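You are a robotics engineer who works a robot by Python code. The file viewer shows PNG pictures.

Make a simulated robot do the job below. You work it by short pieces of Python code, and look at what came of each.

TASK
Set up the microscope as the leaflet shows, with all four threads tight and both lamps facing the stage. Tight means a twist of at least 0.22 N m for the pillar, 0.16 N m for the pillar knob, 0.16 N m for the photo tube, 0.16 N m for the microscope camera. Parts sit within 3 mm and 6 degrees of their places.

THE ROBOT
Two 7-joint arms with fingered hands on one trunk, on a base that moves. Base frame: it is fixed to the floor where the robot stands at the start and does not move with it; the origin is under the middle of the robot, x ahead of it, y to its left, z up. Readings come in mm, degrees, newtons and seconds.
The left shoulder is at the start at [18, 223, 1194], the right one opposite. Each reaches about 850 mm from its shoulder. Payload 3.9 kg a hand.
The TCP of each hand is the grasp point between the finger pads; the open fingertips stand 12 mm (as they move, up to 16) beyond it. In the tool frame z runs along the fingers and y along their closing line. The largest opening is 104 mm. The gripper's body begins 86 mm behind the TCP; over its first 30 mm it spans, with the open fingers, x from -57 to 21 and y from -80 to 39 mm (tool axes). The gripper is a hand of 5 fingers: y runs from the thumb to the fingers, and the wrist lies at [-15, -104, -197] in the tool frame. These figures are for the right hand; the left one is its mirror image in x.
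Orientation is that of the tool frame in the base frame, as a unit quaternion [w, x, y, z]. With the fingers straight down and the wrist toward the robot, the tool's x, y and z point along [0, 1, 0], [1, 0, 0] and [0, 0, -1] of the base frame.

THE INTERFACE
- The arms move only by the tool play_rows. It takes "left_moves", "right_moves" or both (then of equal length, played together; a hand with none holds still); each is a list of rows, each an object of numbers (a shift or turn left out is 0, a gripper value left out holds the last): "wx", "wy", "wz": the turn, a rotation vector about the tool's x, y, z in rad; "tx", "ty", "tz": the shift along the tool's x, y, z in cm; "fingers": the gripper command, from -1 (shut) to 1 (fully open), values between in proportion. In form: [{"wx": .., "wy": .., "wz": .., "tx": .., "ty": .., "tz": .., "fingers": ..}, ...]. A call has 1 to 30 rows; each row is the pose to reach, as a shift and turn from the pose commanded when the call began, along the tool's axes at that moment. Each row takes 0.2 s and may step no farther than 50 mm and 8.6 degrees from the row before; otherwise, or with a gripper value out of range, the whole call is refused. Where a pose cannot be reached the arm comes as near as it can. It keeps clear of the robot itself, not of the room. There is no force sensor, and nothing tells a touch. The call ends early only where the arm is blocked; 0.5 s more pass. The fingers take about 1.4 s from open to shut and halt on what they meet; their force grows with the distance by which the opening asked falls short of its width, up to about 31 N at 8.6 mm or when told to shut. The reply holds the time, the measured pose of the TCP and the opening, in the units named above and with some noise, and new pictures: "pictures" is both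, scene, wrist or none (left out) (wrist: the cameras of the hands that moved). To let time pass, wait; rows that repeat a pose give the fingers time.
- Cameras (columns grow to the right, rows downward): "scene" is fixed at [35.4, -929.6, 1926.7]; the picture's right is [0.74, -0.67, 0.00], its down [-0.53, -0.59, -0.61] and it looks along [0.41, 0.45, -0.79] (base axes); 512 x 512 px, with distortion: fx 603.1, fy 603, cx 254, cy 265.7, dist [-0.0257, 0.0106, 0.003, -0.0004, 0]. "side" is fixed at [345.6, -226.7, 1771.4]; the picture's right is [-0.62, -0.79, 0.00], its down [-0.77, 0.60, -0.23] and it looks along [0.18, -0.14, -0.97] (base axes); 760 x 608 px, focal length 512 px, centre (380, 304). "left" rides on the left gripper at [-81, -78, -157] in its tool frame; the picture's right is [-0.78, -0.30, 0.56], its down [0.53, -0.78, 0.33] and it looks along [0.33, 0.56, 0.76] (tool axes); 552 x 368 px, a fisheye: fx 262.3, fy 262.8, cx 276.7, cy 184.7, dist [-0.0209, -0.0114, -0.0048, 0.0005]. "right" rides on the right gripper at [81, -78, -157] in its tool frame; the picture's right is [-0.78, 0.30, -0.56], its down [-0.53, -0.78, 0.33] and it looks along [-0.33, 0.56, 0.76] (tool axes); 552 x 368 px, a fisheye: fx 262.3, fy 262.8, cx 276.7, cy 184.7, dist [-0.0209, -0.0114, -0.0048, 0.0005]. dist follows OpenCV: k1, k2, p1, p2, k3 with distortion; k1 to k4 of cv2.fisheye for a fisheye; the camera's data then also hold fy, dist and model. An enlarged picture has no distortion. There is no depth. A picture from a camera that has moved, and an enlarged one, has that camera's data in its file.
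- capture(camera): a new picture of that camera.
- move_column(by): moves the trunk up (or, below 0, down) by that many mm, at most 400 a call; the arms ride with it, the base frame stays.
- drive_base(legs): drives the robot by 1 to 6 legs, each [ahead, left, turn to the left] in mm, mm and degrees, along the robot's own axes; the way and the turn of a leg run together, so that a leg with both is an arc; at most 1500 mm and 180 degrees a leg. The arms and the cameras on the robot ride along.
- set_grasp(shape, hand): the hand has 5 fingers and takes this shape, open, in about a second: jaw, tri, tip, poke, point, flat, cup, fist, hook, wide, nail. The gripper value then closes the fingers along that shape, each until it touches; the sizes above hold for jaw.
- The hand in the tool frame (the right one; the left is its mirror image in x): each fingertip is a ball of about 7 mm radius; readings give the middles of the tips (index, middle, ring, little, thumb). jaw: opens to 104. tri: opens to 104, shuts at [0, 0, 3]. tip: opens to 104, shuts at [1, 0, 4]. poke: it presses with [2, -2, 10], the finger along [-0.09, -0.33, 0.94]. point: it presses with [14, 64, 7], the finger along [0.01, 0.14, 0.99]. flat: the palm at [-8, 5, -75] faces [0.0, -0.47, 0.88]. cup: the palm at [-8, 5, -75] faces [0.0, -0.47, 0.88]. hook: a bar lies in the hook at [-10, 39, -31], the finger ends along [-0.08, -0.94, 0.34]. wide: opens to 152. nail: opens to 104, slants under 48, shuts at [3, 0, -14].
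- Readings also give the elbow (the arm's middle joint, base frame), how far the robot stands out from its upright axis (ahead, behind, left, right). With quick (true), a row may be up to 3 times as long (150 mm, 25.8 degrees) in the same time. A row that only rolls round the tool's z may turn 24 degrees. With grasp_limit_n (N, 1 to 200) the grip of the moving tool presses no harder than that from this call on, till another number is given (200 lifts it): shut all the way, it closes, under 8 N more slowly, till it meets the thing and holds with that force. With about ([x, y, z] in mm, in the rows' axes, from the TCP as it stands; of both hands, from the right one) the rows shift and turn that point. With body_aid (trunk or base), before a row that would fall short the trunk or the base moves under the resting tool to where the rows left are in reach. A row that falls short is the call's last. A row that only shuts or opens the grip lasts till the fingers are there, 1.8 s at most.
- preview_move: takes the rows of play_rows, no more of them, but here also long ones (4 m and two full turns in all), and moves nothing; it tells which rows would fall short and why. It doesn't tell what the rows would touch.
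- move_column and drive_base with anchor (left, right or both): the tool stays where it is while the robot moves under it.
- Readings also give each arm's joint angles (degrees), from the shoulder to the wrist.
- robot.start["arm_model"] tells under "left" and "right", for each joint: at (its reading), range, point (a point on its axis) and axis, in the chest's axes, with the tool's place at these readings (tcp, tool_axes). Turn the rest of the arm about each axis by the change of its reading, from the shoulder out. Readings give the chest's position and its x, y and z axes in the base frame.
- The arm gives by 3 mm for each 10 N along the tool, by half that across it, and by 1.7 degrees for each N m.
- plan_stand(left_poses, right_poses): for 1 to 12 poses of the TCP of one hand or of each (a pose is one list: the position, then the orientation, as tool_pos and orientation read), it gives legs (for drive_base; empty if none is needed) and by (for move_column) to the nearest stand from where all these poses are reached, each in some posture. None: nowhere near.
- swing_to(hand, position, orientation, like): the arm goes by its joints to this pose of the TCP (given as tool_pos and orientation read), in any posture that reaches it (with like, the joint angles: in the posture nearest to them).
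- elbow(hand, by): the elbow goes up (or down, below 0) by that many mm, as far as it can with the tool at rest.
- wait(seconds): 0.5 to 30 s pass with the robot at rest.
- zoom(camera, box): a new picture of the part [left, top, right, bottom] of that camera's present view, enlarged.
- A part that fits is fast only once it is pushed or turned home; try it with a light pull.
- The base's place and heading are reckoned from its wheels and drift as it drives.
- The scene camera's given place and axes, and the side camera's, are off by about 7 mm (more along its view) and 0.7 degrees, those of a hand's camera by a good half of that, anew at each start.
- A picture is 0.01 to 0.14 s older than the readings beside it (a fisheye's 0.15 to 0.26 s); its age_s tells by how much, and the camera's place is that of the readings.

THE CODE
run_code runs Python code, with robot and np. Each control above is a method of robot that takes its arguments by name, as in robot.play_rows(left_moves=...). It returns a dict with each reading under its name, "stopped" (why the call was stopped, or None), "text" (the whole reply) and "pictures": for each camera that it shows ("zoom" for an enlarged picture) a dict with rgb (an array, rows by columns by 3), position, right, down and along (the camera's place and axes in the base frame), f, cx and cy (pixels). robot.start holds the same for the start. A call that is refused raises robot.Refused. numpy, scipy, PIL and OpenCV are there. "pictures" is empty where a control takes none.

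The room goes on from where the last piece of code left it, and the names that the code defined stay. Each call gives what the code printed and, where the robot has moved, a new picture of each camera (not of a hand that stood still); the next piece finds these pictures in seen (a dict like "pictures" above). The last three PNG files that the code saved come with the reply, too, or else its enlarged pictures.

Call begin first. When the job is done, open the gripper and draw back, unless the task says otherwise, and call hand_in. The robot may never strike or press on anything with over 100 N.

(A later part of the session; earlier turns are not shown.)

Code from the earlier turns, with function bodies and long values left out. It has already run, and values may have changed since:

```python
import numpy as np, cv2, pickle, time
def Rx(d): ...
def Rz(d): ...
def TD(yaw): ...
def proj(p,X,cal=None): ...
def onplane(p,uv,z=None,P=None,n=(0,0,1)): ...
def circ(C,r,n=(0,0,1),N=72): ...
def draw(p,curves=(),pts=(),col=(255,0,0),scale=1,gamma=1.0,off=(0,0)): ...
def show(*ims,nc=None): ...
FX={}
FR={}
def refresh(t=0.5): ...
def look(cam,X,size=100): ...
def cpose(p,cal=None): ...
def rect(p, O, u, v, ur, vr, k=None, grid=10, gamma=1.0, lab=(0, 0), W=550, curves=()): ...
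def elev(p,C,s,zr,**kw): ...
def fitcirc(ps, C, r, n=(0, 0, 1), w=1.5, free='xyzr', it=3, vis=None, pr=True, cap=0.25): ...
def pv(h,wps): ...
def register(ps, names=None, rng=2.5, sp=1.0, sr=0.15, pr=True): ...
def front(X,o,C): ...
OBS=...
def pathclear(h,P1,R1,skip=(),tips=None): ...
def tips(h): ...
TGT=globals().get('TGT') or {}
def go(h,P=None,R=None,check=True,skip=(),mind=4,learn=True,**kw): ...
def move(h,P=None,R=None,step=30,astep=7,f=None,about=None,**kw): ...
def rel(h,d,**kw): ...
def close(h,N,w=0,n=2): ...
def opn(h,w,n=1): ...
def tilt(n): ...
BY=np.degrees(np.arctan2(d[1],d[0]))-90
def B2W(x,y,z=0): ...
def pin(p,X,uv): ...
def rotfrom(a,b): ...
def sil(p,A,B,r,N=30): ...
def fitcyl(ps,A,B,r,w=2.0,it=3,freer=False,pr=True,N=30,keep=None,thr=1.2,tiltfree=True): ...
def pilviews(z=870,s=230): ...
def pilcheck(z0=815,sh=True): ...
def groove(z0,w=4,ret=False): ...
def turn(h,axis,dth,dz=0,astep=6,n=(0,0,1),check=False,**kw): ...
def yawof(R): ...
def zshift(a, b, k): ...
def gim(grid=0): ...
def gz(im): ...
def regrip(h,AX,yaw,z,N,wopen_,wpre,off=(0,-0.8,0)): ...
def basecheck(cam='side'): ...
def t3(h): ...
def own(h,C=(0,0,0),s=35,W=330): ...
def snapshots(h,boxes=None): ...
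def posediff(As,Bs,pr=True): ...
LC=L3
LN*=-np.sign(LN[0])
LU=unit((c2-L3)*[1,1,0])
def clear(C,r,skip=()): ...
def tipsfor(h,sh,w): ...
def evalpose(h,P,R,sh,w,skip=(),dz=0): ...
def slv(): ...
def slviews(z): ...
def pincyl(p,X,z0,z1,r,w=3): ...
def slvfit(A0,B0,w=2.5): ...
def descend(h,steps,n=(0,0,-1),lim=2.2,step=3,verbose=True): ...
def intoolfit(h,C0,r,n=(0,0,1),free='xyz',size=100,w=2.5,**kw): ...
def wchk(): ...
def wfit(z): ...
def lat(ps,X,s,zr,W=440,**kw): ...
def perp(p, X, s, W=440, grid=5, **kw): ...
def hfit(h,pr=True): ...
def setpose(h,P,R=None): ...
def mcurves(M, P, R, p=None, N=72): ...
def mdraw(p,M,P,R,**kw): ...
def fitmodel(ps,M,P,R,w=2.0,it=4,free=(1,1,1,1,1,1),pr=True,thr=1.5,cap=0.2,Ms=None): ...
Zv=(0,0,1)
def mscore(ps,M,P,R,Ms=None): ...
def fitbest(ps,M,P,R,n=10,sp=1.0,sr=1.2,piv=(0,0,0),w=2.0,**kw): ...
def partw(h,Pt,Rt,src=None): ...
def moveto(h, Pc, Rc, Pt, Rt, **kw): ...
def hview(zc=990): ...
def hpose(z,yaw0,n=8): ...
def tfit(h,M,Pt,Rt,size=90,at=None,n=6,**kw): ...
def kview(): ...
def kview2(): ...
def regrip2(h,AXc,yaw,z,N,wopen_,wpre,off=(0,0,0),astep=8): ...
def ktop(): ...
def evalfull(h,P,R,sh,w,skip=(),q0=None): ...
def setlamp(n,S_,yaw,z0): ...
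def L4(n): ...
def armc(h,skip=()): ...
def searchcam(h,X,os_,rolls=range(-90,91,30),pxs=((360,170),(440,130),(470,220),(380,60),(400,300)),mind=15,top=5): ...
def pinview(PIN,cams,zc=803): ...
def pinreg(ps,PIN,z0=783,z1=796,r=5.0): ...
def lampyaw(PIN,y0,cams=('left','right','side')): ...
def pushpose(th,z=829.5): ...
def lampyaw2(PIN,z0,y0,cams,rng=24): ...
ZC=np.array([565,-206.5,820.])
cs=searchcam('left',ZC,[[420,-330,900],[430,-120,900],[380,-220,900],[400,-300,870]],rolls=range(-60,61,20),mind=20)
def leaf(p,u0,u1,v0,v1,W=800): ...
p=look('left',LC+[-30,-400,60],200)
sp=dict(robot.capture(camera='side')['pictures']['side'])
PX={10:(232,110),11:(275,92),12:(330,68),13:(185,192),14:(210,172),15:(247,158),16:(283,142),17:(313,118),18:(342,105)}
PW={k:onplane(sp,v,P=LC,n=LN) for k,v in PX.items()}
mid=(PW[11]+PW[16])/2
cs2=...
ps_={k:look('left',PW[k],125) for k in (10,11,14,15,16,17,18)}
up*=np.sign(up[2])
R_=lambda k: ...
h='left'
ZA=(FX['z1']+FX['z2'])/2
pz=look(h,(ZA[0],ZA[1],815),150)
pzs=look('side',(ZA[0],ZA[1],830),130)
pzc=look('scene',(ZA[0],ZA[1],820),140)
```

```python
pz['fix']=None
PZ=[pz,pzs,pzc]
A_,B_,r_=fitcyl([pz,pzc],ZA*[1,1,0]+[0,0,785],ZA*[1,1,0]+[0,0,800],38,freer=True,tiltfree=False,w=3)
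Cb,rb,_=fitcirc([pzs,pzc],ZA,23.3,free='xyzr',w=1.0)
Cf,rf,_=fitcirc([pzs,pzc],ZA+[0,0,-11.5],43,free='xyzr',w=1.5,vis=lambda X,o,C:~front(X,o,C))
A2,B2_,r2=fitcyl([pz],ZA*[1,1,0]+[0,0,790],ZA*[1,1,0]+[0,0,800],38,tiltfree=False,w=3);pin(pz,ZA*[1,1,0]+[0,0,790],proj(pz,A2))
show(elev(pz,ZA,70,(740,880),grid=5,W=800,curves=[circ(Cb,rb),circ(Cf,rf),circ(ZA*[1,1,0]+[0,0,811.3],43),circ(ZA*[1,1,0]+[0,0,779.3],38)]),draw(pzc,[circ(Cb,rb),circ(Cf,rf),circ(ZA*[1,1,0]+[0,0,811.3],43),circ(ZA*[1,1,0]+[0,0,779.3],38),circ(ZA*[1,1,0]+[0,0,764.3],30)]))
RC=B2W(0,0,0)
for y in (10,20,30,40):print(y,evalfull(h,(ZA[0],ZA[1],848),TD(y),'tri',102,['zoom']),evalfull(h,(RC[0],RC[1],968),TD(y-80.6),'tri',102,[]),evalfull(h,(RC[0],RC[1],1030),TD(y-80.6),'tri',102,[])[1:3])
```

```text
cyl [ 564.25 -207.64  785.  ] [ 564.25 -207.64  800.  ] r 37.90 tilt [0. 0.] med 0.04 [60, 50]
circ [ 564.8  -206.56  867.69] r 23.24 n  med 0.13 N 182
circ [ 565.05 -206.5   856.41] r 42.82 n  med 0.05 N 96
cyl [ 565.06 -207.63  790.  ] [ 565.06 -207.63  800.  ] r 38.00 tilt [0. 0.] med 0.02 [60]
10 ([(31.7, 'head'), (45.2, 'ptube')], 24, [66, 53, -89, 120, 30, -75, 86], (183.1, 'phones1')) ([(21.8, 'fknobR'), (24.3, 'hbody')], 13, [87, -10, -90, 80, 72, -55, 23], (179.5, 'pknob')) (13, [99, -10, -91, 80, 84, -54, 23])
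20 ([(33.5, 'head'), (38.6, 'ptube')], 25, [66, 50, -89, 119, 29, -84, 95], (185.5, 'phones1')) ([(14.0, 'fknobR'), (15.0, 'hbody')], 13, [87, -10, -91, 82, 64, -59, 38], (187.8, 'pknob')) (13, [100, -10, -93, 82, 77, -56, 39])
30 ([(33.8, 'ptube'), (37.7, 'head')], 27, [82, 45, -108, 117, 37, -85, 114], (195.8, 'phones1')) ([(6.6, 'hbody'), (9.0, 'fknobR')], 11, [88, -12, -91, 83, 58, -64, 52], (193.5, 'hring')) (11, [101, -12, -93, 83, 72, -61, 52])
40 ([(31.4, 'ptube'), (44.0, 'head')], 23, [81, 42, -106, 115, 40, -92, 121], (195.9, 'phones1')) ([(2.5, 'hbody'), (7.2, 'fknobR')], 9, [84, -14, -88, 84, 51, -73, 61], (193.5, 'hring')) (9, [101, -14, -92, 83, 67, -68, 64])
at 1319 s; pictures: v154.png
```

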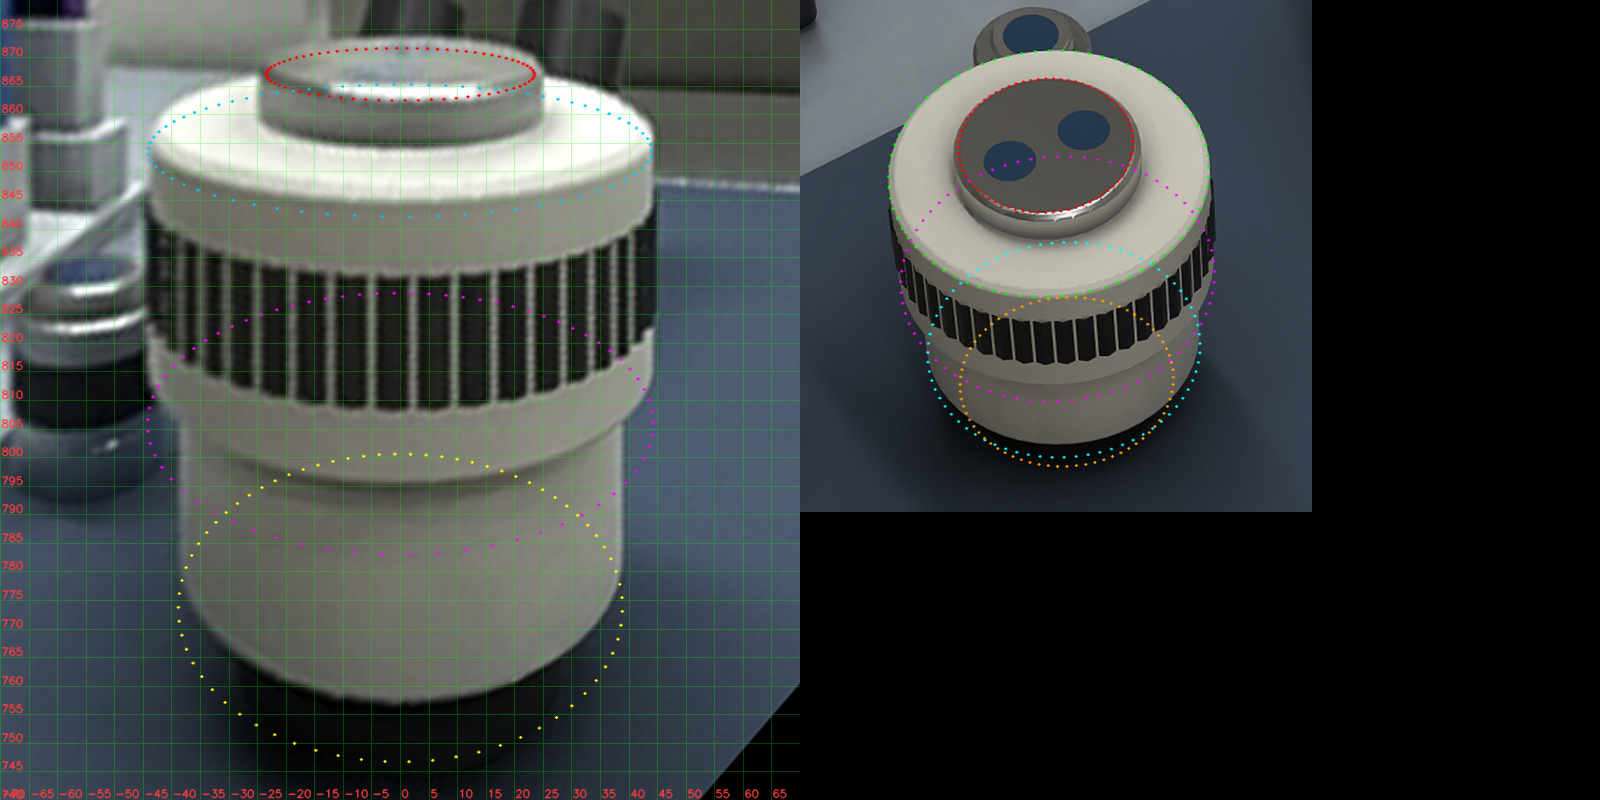

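```python
ZA=np.array([565.0,-206.55,764.3])
MZ=[('c',(0,0,103.3),23.25,Zv,'face'),('c',(0,0,92.1),42.85,Zv,'top'),('c',(0,0,54.7),43,Zv,'front'),('c',(0,0,21.2),38,Zv,'front'),('s',(0,0,24),(0,0,42),38),('c',(11,0,103.3),FR['z1'],Zv,'face'),('c',(-11,0,103.3),FR['z1'],Zv,'face')]
Pz,Rzm=fitbest([pzs,pzc],MZ,ZA,Rz(-13.4),n=4,sp=0.3,sr=0.5)
im=mdraw(pzc,MZ,Pz,Rzm)
go(h,(560,-160,960),TD(10)@Rx(-15))
opn(h,104)
go(h,(ZA[0],ZA[1],940),TD(10))
go(h,(ZA[0],ZA[1],885),TD(10),step=12,skip=['zoom'])
Pt,Rt,q=tfit(h,MZ,(0,0,885-764.3),TD(10).T@Rzm,at=(0,0,75),size=140,free=(1,1,0,0,0,1))
show(im,mdraw(q,MZ,Pt,Rt))
```

```text
scores [2580, 2579, 2579, 2579]
model [ 565.04 -206.4   764.06] tilt [-0.07 -0.09] yaw -13.28 med 0.08 N 751 in 706
left P [ 558.8 -159.   958.8] err [-1.2  1.  -1.2] rot [ 0.01 -0.18 -0.01] w 38.0 q [ 62  67 -72 136  24 -80  81]
left width 100.0 tips [[-9.3, 58.1, 3.3], [9.4, 59.2, 4.4], [25.3, -7.3, -55.2], [36.2, -7.8, -62.6], [0.7, -58.7, 1.7]]
left P [ 565.6 -206.2  937.8] err [ 0.6   0.35 -2.2 ] rot [ 0.15  0.18 -0.02] w 100.0 q [ 66  55 -70 126  41 -88  76]
left P [ 566.2 -206.2  884. ] err [ 1.2   0.35 -1.  ] rot [ 0.09 -0.07 -0.02] w 100.0 q [ 60  54 -75 123  33 -82  78]
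scores [1213, 1213, 1212, 1212, 1212, 1211]
model [  1.41   0.01 120.7 ] tilt [0.08 0.09] yaw 113.27 med 0.08 N 357 in 300
at 1330 s; pictures: scene, left, side, v155.png
```

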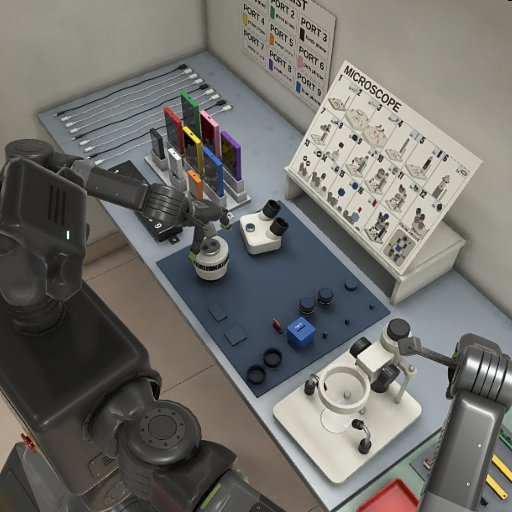

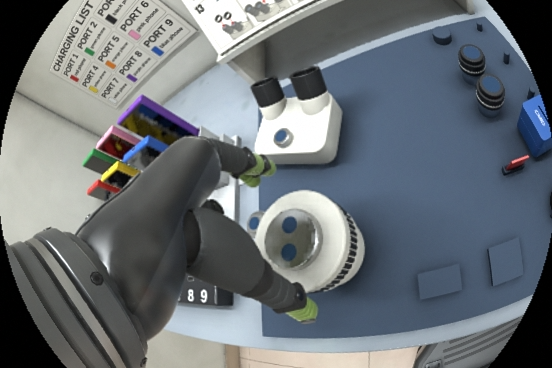

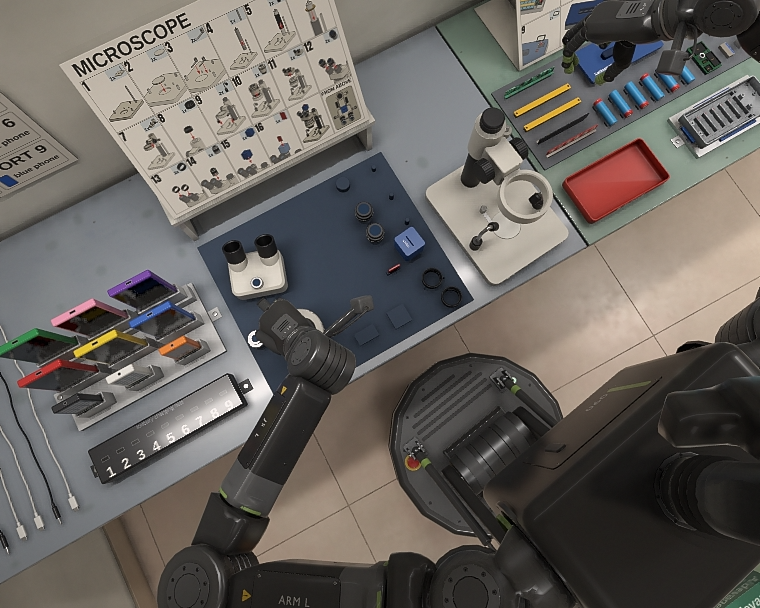

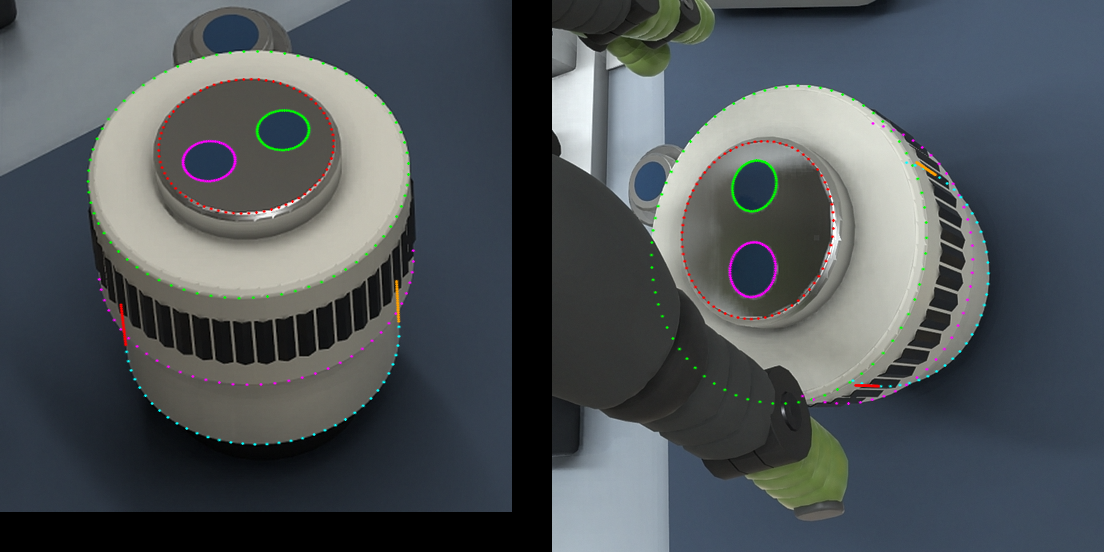

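```python
rel(h,TGT[h][1]@np.array([1.0,0,0]),verbose=False)
descend(h,[14,12,9],step=5,lim=2.8)
Pt,Rt,q=tfit(h,MZ,(0,0,850-764.3),Rt,at=(0,0,75),size=130,free=(1,1,0,0,0,1))
im0=mdraw(q,MZ,Pt,Rt)
if np.hypot(Pt[0],Pt[1])<2.5:
    rel(h,TGT[h][1]@np.array([Pt[0],Pt[1],0]),verbose=False)
    opn(h,94);close(h,30)
    descend(h,[4,6],n=(0,0,1),step=3,lim=4)
    Pt,Rt,q=tfit(h,MZ,(0,0,850-764.3),Rt,at=(0,0,75),size=130,piv=(0,0,85),sp=0.6)
    tips(h);show(im0,mdraw(q,MZ,Pt,Rt),look('scene',(565,-206,830),160),nc=3)
else:show(im0)
```

```text
z 870.0 lag -1.0 side [-0.2  0.8  0. ] rot [ 0.1 -0.1 -0. ] w 100.0
z 859.1 lag 0.1 side [1.4 0.6 0. ] rot [ 0.1 -0.1 -0. ] w 100.0
z 849.0 lag -1.0 side [-0.9  0.2  0. ] rot [ 0.1 -0.1 -0. ] w 100.0
scores [1107, 1107, 1106, 1106, 1106, 1105]
model [-0.89  0.11 85.7 ] tilt [0.08 0.08] yaw 113.08 med 0.07 N 320 in 299
left width 95.5 tips [[-8.5, 52.2, 5.5], [8.8, 49.4, 5.6], [24.1, -6.2, -58.1], [36.1, -7.8, -65.3], [-0.2, -48.1, 5.8]]
left width 89.9 tips [[-8.9, 49.2, 6.3], [8.6, 46.5, 3.8], [25.0, -6.8, -64.1], [36.2, -7.0, -70.6], [-0.2, -46.2, 4.6]]
z 850.3 lag 3.7 side [-0.5  1.1  0. ] rot [ 0.2  0.  -0. ] w 90.0
z 858.3 lag 1.7 side [-0.6  0.5  0. ] rot [ 0.1 -0.1 -0. ] w 89.4
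scores [1165, 1165, 1165, 1165, 1042, 901]
model [-0.32  0.95 86.26] tilt [-0.82 -0.57] yaw 114.52 med 0.07 N 351 in 326
left width 89.3 tips [[-8.3, 48.1, 5.5], [8.6, 46.5, 3.8], [25.1, -5.3, -64.9], [37.3, -6.5, -69.9], [0.7, -46.6, 3.8]]
at 1341 s; pictures: scene, left, side, v156.png
```

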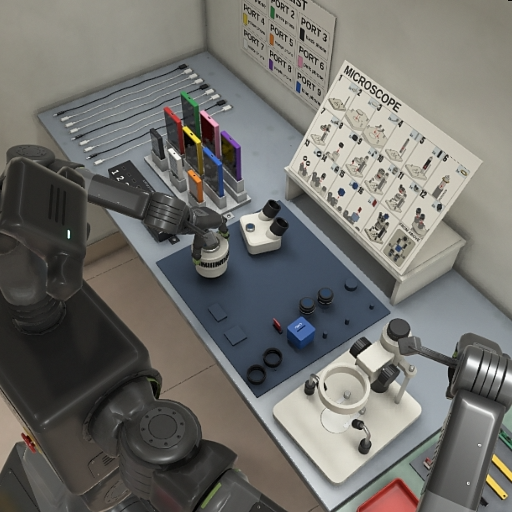

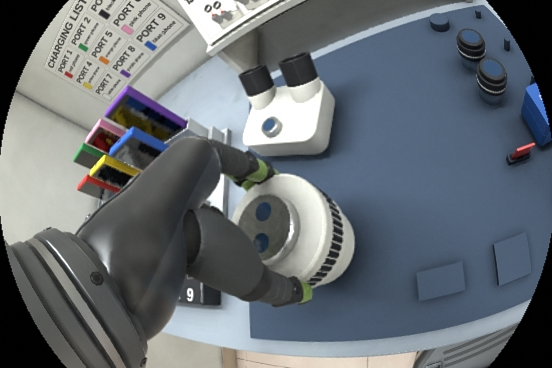

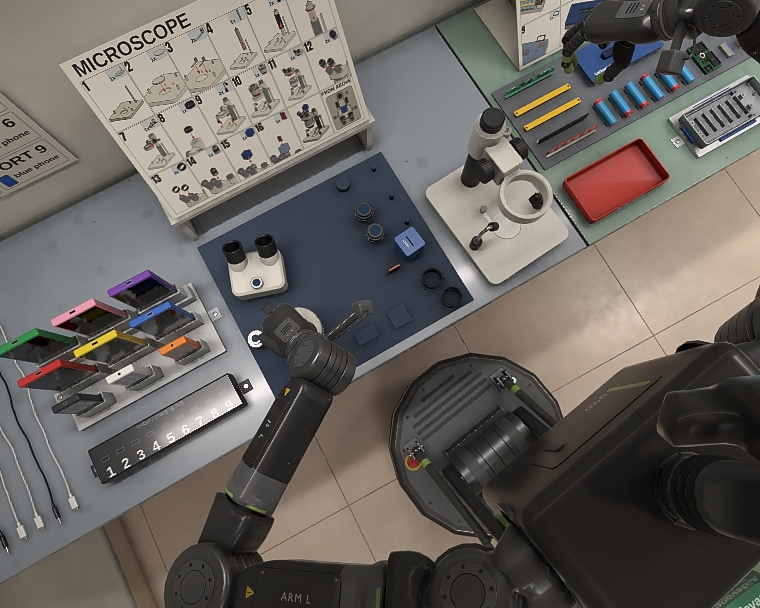

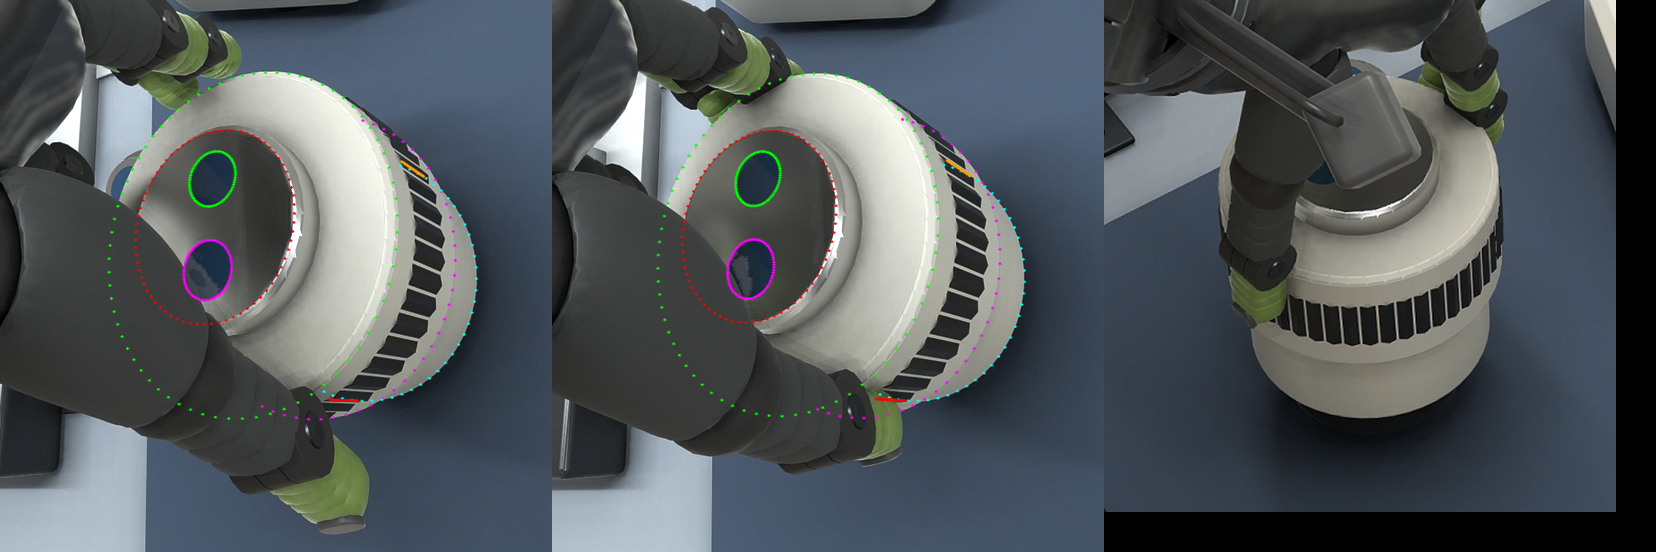

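```python
OBS.pop('zoom');FX.pop('z1');FX.pop('z2')
refresh(3)
Pt1,Rt1,q=tfit(h,MZ,Pt,Rt,at=(0,0,75),size=130,n=2,sp=0.3,sr=0.3)
if abs(Pt1[2]-Pt[2])<0.6:
    rel(h,(0,0,20),step=6)
    move(h,(540,-340,885),TD(-30),step=10,astep=4)
    Pt,Rt,q=tfit(h,MZ,Pt1,Rt1,at=(0,0,75),size=130,n=3,sp=0.3,sr=0.5);tips(h)
    show(mdraw(q,MZ,Pt,Rt))
```

```text
scores [1160, 1160]
model [-1.22  1.13 86.42] tilt [-1.16 -0.45] yaw 114.00 med 0.07 N 353 in 315
left P [ 563.7 -206.8  879.5] err [-1.39 -0.38 -0.5 ] rot [ 0.09 -0.07 -0.02] w 89.3 q [ 59  54 -75 123  32 -82  79]
left P [ 540.8 -340.5  884.6] err [ 0.8 -0.5 -0.4] rot [ 0.06 -0.1   0.26] w 89.9 q [ 64  43 -80 122  40 -68  52]
scores [1148, 1148, 1147]
model [-1.1   0.94 86.26] tilt [-1.13 -0.51] yaw 113.87 med 0.06 N 354 in 332
left width 90.0 tips [[-10.1, 49.9, 6.8], [8.6, 46.5, 3.8], [25.1, -5.3, -64.9], [37.3, -6.5, -69.9], [0.0, -45.8, 5.4]]
at 1349 s; pictures: scene, left, side, v157.png
```

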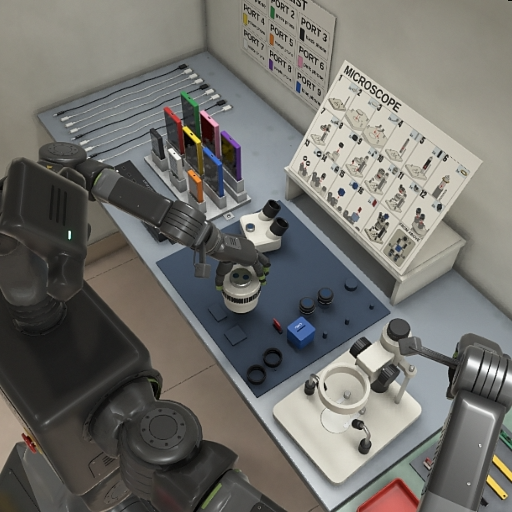

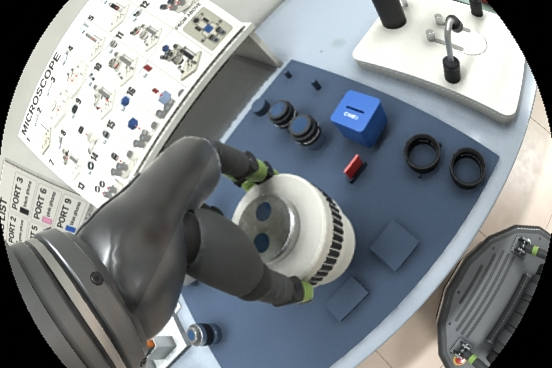

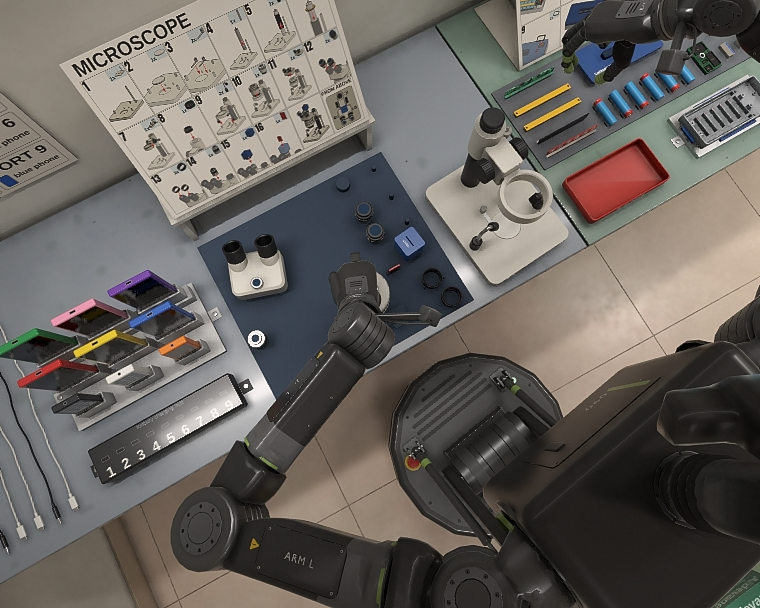

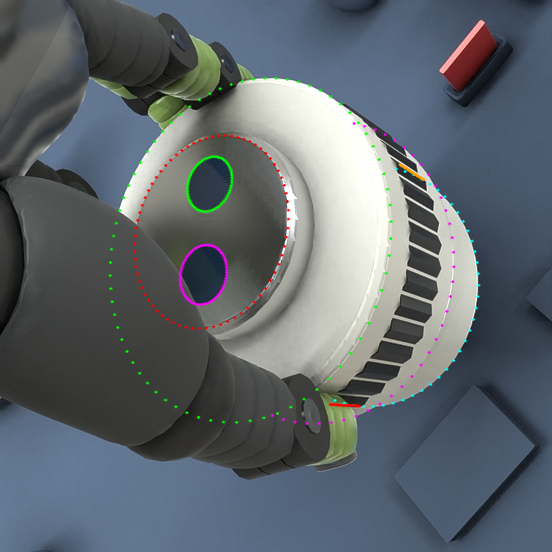

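```python
MR=[('c',(0,0,0),46.9,Zv,'top'),('c',(0,0,0),40.2,Zv,'face'),('c',(0,0,-25.3),46.9,Zv,'front'),('c',(0,0,-2),38.3,Zv,'back')]
ps=look('side',(502,-671.5,920),130);pc=look('scene',(502,-671.5,920),130)
RG,RR=fitbest([ps,pc],MR,np.array([502.2,-671.5,930.5]),np.eye(3),n=4,sp=0.4,sr=0.3,free=(1,1,1,1,1,0))
show(mdraw(ps,MR,RG,RR),mdraw(pc,MR,RG,RR))
cs=searchcam('right',RG+[0,0,20],[[500,-880,1030],[540,-900,1040],[460,-880,1030],[520,-900,1080],[580,-880,1040]],rolls=range(-60,61,20),pxs=((360,170),(440,130),(470,220),(480,150),(420,60)),mind=30)
```

```text
scores [1194, 1193, 1193, 1192]
model [ 502.34 -671.28  931.19] tilt [ 0.32 -0.01] yaw 0.00 med 0.13 N 409 in 321
{'bore': 13, 'hbody': 4, 'fknobR': 17, 'pknob': 17, 'rod': 9, 'eyelet': 17, 'ik': 4}
0 cam [520, -900, 1080] TCP [ 592. -839.  911.] z [-0.19  0.55 -0.82] [ 53.  69. -58.  63. 135. -67. -40.] clear 70.2 (480, 150) 60
1 cam [540, -900, 1040] TCP [ 598. -811.  879.] z [-0.27  0.64 -0.72] [ 51.  59. -57.  50. 137. -76. -45.] clear 43.9 (480, 150) 60
2 cam [460, -880, 1030] TCP [ 562. -732. 1100.] z [ 0.62  0.75 -0.24] [  87.   81. -100.   87.   13.   77.   19.] clear 91.5 (480, 150) -60
3 cam [500, -880, 1030] TCP [ 572. -715. 1099.] z [ 0.47  0.85 -0.25] [ 101.   70. -120.   77.   17.   90.   17.] clear 78.3 (480, 150) -60
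4 cam [580, -880, 1040] TCP [ 635. -698. 1074.] z [ 0.44  0.8  -0.4 ] [  61.   52.  -43.   60.  148.  -97. -140.] clear 52.5 (420, 60) -60
at 1349 s; pictures: v158.png
```

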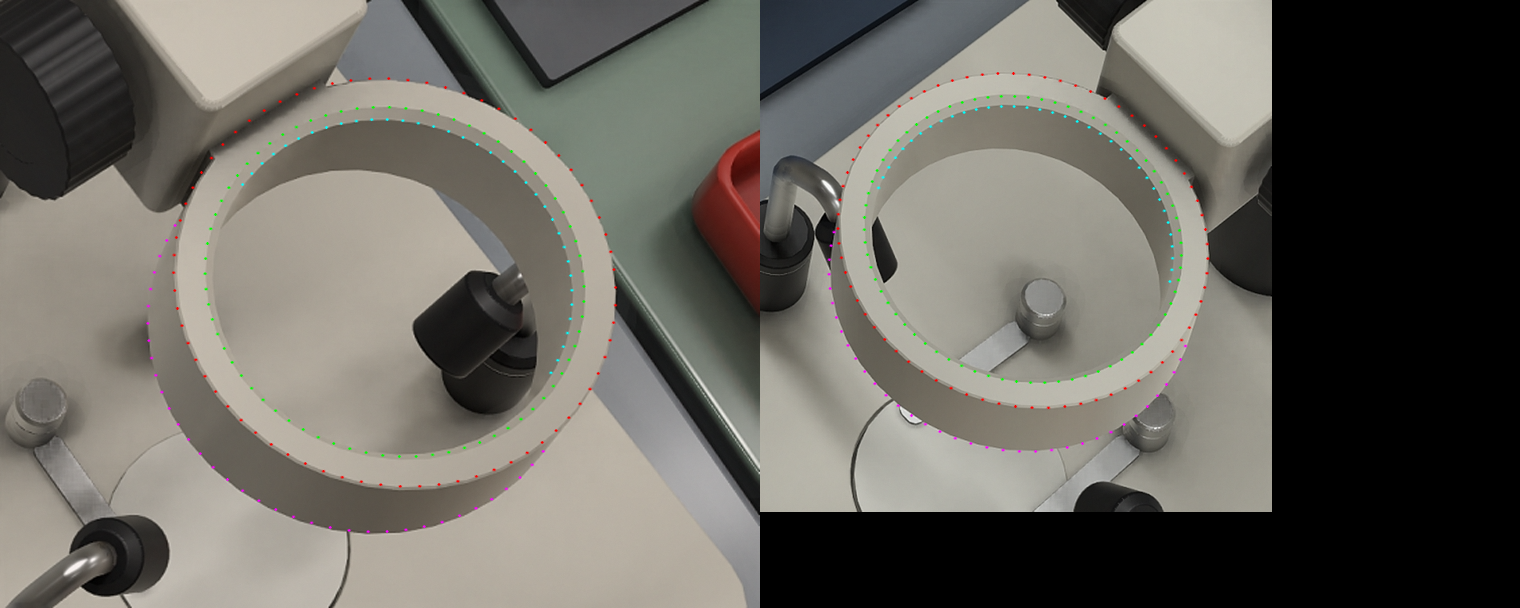

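```python
go('right',(580,-860,1000),TD(40));go('right',*cs[0]);OBSR=cs[0]
move(h,(530,-420,1035),TD(-50),step=12,astep=4)
Pc,Rc=partw(h,Pt,Rt)
Q=Rz(BY-90)@Rc.T;P1=np.r_[RG[:2],945]+Q@(TGT[h][0]-Pc);print(P1,yawof(Q@TGT[h][1]),pathclear(h,P1,Q@TGT[h][1]),pv(h,[(P1,Q@TGT[h][1])]))
moveto(h,Pc,Rc,np.r_[RG[:2],945],Rz(BY-90),step=12,astep=4)
def zview(zb):
    pr=look('right',(RG[0],RG[1],zb+40),150);pc=look('scene',(RG[0],RG[1],zb+40),160);po=look('left',(RG[0],RG[1],zb+40),150)
    for p in (pr,po):
        P_,_=fitmodel([p],MR[:1]+MR[2:3],RG,np.eye(3),free=(1,1,0,0,0,0),w=2.5,pr=False);print('pin',pin(p,RG,proj(p,P_)))
    Pw,Rw=fitbest([pr,pc,po],MZ,np.r_[RG[:2],zb],Rz(BY-90),n=4,sp=0.8,sr=0.5,piv=(0,0,50))
    print('offset at shoulder',(Pw+Rw@[0,0,21]-RG))
    show(*[draw(p,[X[v] for X,v,c in mcurves(MZ,Pw,Rw,p)+mcurves(MR[:1]+MR[2:3],RG,np.eye(3),p)]) for p in (pr,pc,po)],nc=3);return Pw,Rw
Pw,Rw=zview(944)
```

```text
right P [ 580.1 -858.9  999.4] err [ 0.1  1.1 -0.6] rot [ 0.06 -0.15  0.2 ] w 35.8 q [ 71  81 -65  91 108 -63 -36]
right P [ 591.8 -837.7  911. ] err [ 0.27  1.   -0.42] rot [-0.04  0.03 -0.15] w 35.8 q [ 58  70 -67  64 139 -65 -42]
left P [ 530.4 -419.2 1035.2] err [0.4 0.8 0.2] rot [ 0.07  0.15 -0.01] w 90.3 q [ 82  31 -71 118  68 -75  35]
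[ 501.19 -669.88 1031.25] -70.18653971410966 [(66.8, 'hbody'), (70.2, 'pknob'), (73.7, 'fknobL')] None
left P [ 501.7 -670.  1031.2] err [ 0.51 -0.12 -0.05] rot [-0.16  0.03  0.1 ] w 88.8 q [ 92  -8 -84  83  74 -61  24]
pin [ 0.74 -0.25 -0.52]
pin [ 0.39  1.02 -0.02]
scores [3110, 3109, 3101, 3076]
model [ 500.71 -673.29  944.63] tilt [2.22 1.03] yaw -94.21 med 0.13 N 997 in 720
offset at shoulder [-0.81 -1.64 34.41]
at 1361 s; pictures: scene, right, left, side, v159.png
```

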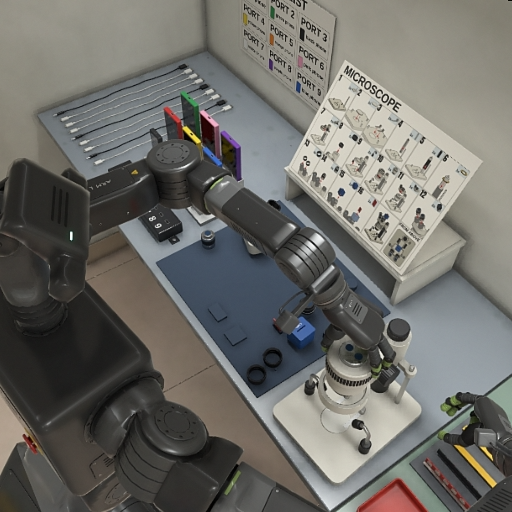

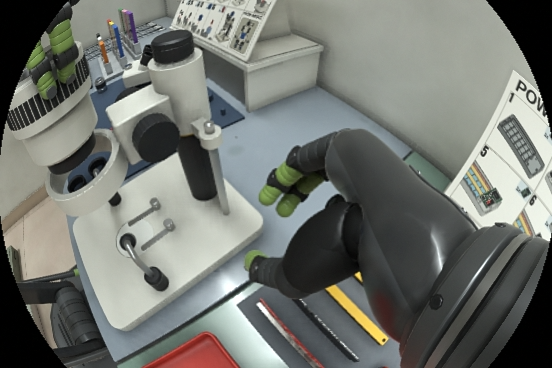

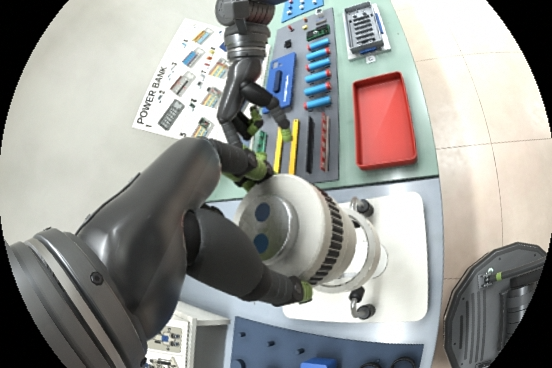

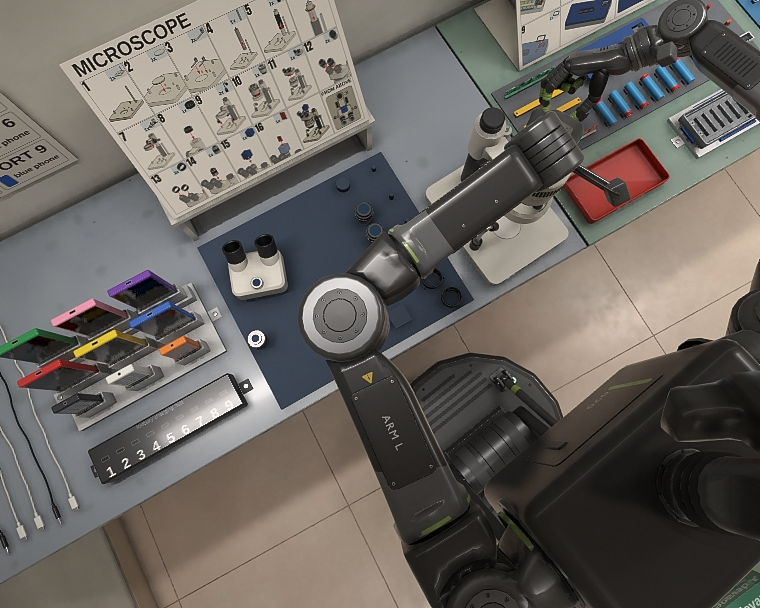

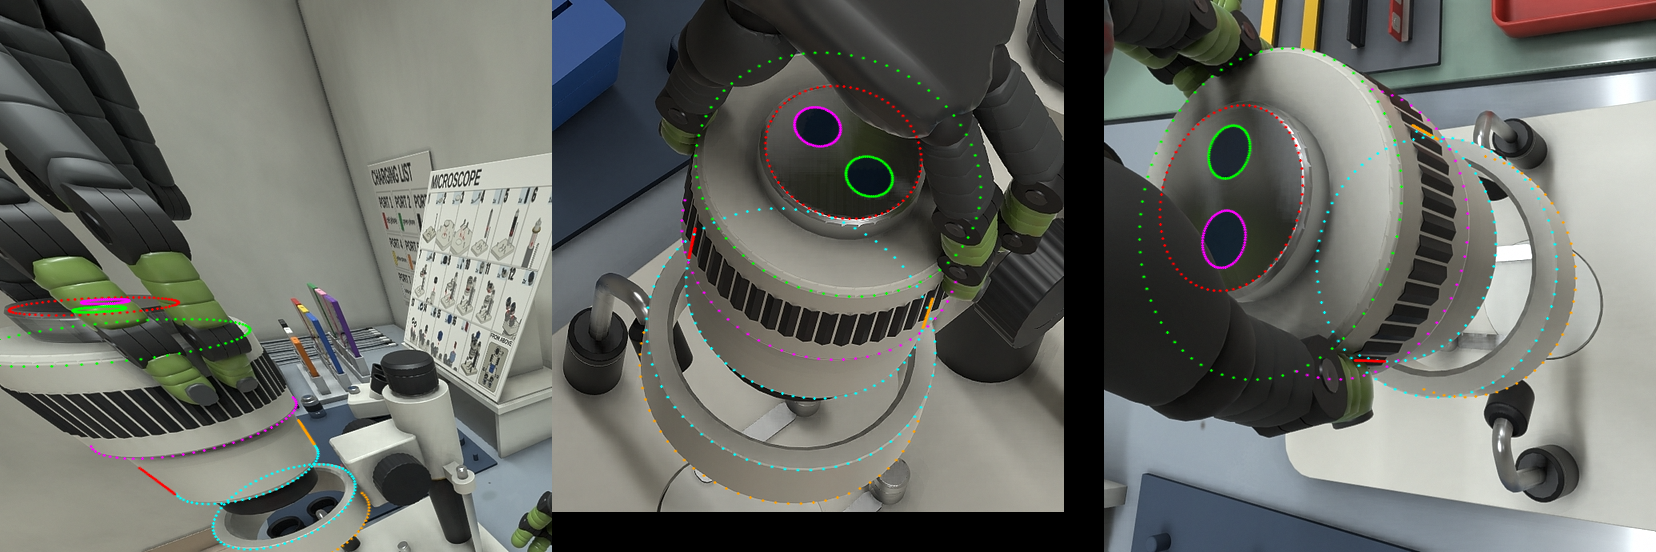

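```python
moveto(h,Pw,Rw,np.r_[RG[:2],938],Rz(BY-90),step=4,astep=1)
descend(h,[8,8,8],step=4,lim=2.8)
Pw,Rw=zview(914)
pr=look('right',(RG[0],RG[1],935),110);pc=look('scene',(RG[0],RG[1],935),130)
show(elev(pr,RG,55,(890,990),grid=5,W=770),elev(pc,RG,55,(870,980),grid=5,W=770))
```

```text
left P [ 497.9 -669.6 1026.3] err [-1.55 -0.18  1.67] rot [ 0.04 -0.09 -0.17] w 89.0 q [ 97  -8 -89  85  75 -58  27]
z 1016.4 lag -0.2 side [-0.1 -1.4  0. ] rot [ 0.   0.  -0.2] w 89.0
z 1009.1 lag 0.5 side [ 2.2 -0.4  0. ] rot [ 0.   0.  -0.2] w 89.0
z 1002.1 lag 1.5 side [2.1 0.  0. ] rot [ 0.   0.  -0.2] w 89.0
pin [ 0.35 -0.48 -0.83]
pin [0.24 0.59 0.01]
scores [3239, 3233, 3223, 3199]
model [ 501.61 -671.85  913.98] tilt [ 0.45 -0.02] yaw -94.81 med 0.18 N 1018 in 629
offset at shoulder [-0.57 -0.58  3.79]
at 1365 s; pictures: scene, left, side, v160.png, v161.png
```

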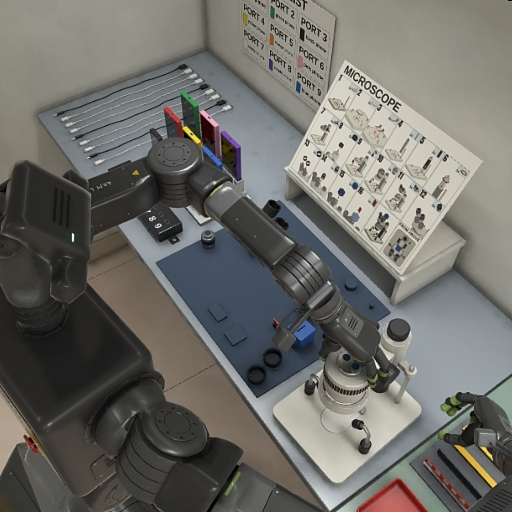

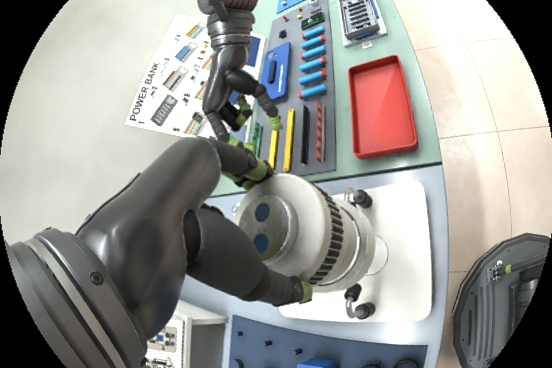

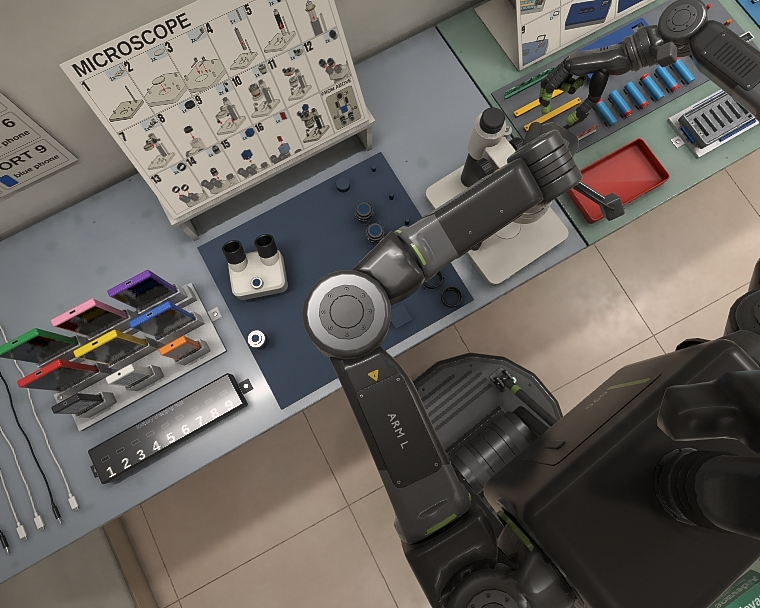

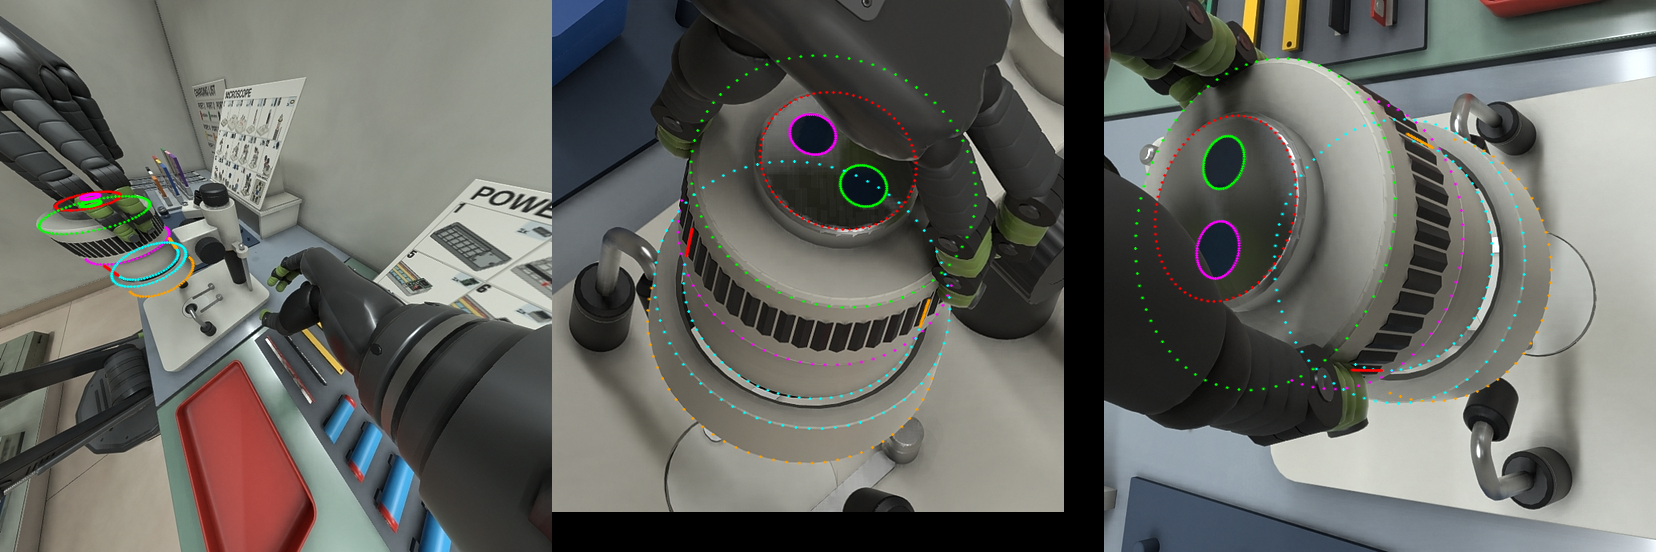

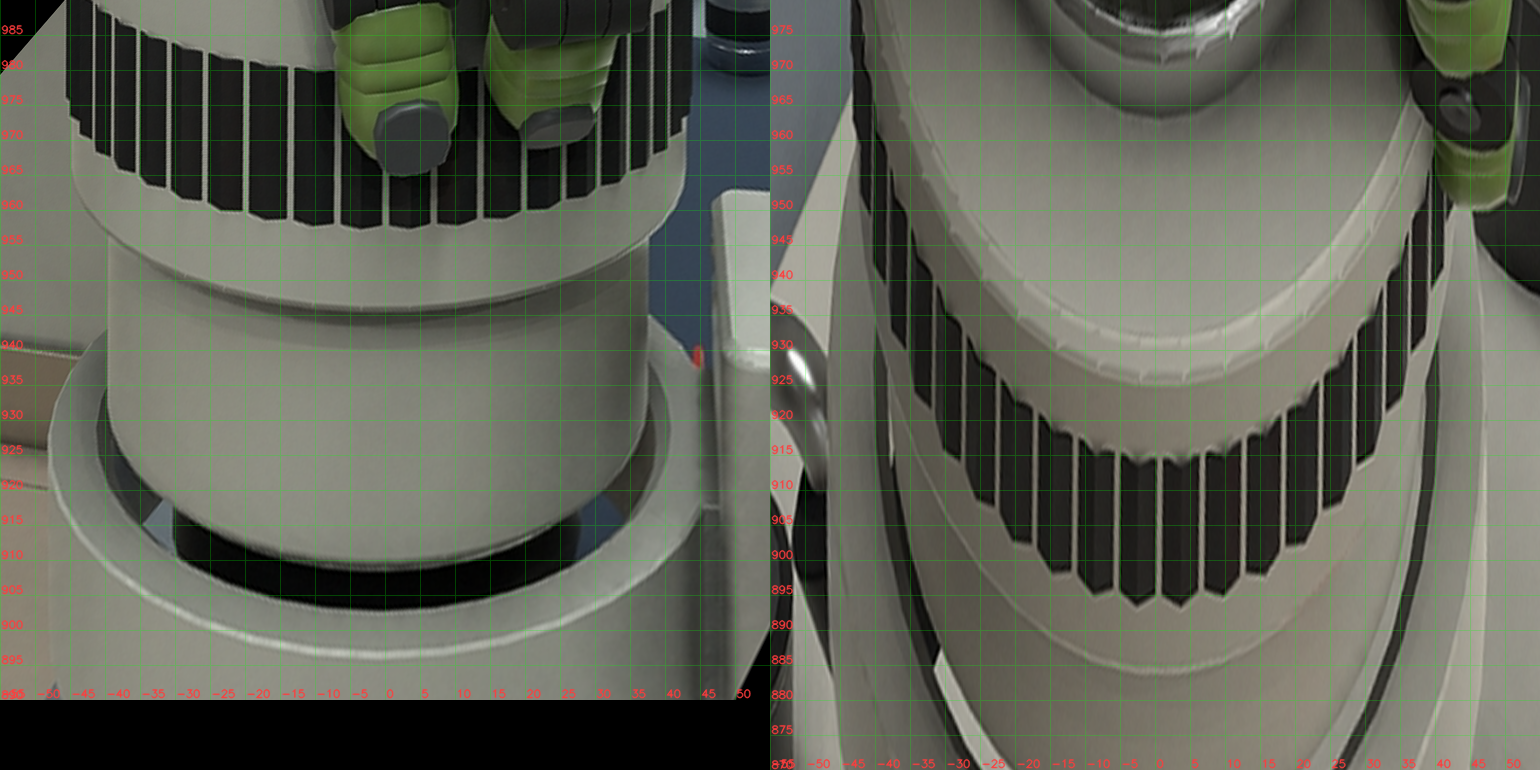

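```python
moveto(h,Pw+[-0.15,0,0],Rw,np.r_[RG[:2],Pw[2]],Rz(BY-90),step=3,astep=1)
ok=descend(h,[3,3,3,4,6,6,6,4,2.5,2,1.5],step=3,lim=2.8)
tips(h)
pr=look('right',(RG[0],RG[1],935),110)
show(elev(pr,RG,55,(880,980),grid=5,W=770))
```

```text
left P [ 501.7 -669.  1002.1] err [ 2.08 -0.15  1.49] rot [-0.18  0.19  0.11] w 89.0 q [ 94  -9 -91  85  72 -57  30]
z 999.9 lag 2.3 side [0.1 0.3 0. ] rot [-0.2  0.2  0.1] w 89.0
z 995.7 lag 1.1 side [ 0.6 -0.3  0. ] rot [-0.   0.1  0.2] w 89.0
z 993.2 lag 1.6 side [-0.3 -0.5  0. ] rot [-0.   0.1  0.2] w 89.0
z 987.2 lag -0.4 side [ 1.4 -0.4  0. ] rot [-0.   0.1  0.2] w 89.0
z 982.2 lag 0.6 side [ 0.2 -1.   0. ] rot [-0.   0.1  0.2] w 89.8
z 976.0 lag 0.4 side [-0.3 -1.   0. ] rot [-0.   0.1  0.2] w 89.9
z 971.1 lag 1.5 side [ 2.3 -1.   0. ] rot [-0.   0.1  0.2] w 89.9
z 966.1 lag 0.5 side [ 0.8 -1.4  0. ] rot [-0.2  0.2  0.2] w 91.0
z 965.6 lag 2.5 side [ 1.  -1.6  0. ] rot [-0.2  0.2  0.2] w 91.0
z 965.1 lag 4.0 side [ 0.8 -1.6  0. ] rot [-0.4  0.2  0.2] w 91.0
contact
left width 91.0 tips [[-9.4, 49.3, 6.0], [8.6, 47.0, 5.3], [25.1, -5.3, -64.9], [37.3, -6.5, -69.9], [-0.3, -45.6, 4.9]]
at 1373 s; pictures: scene, left, side, v162.png
```

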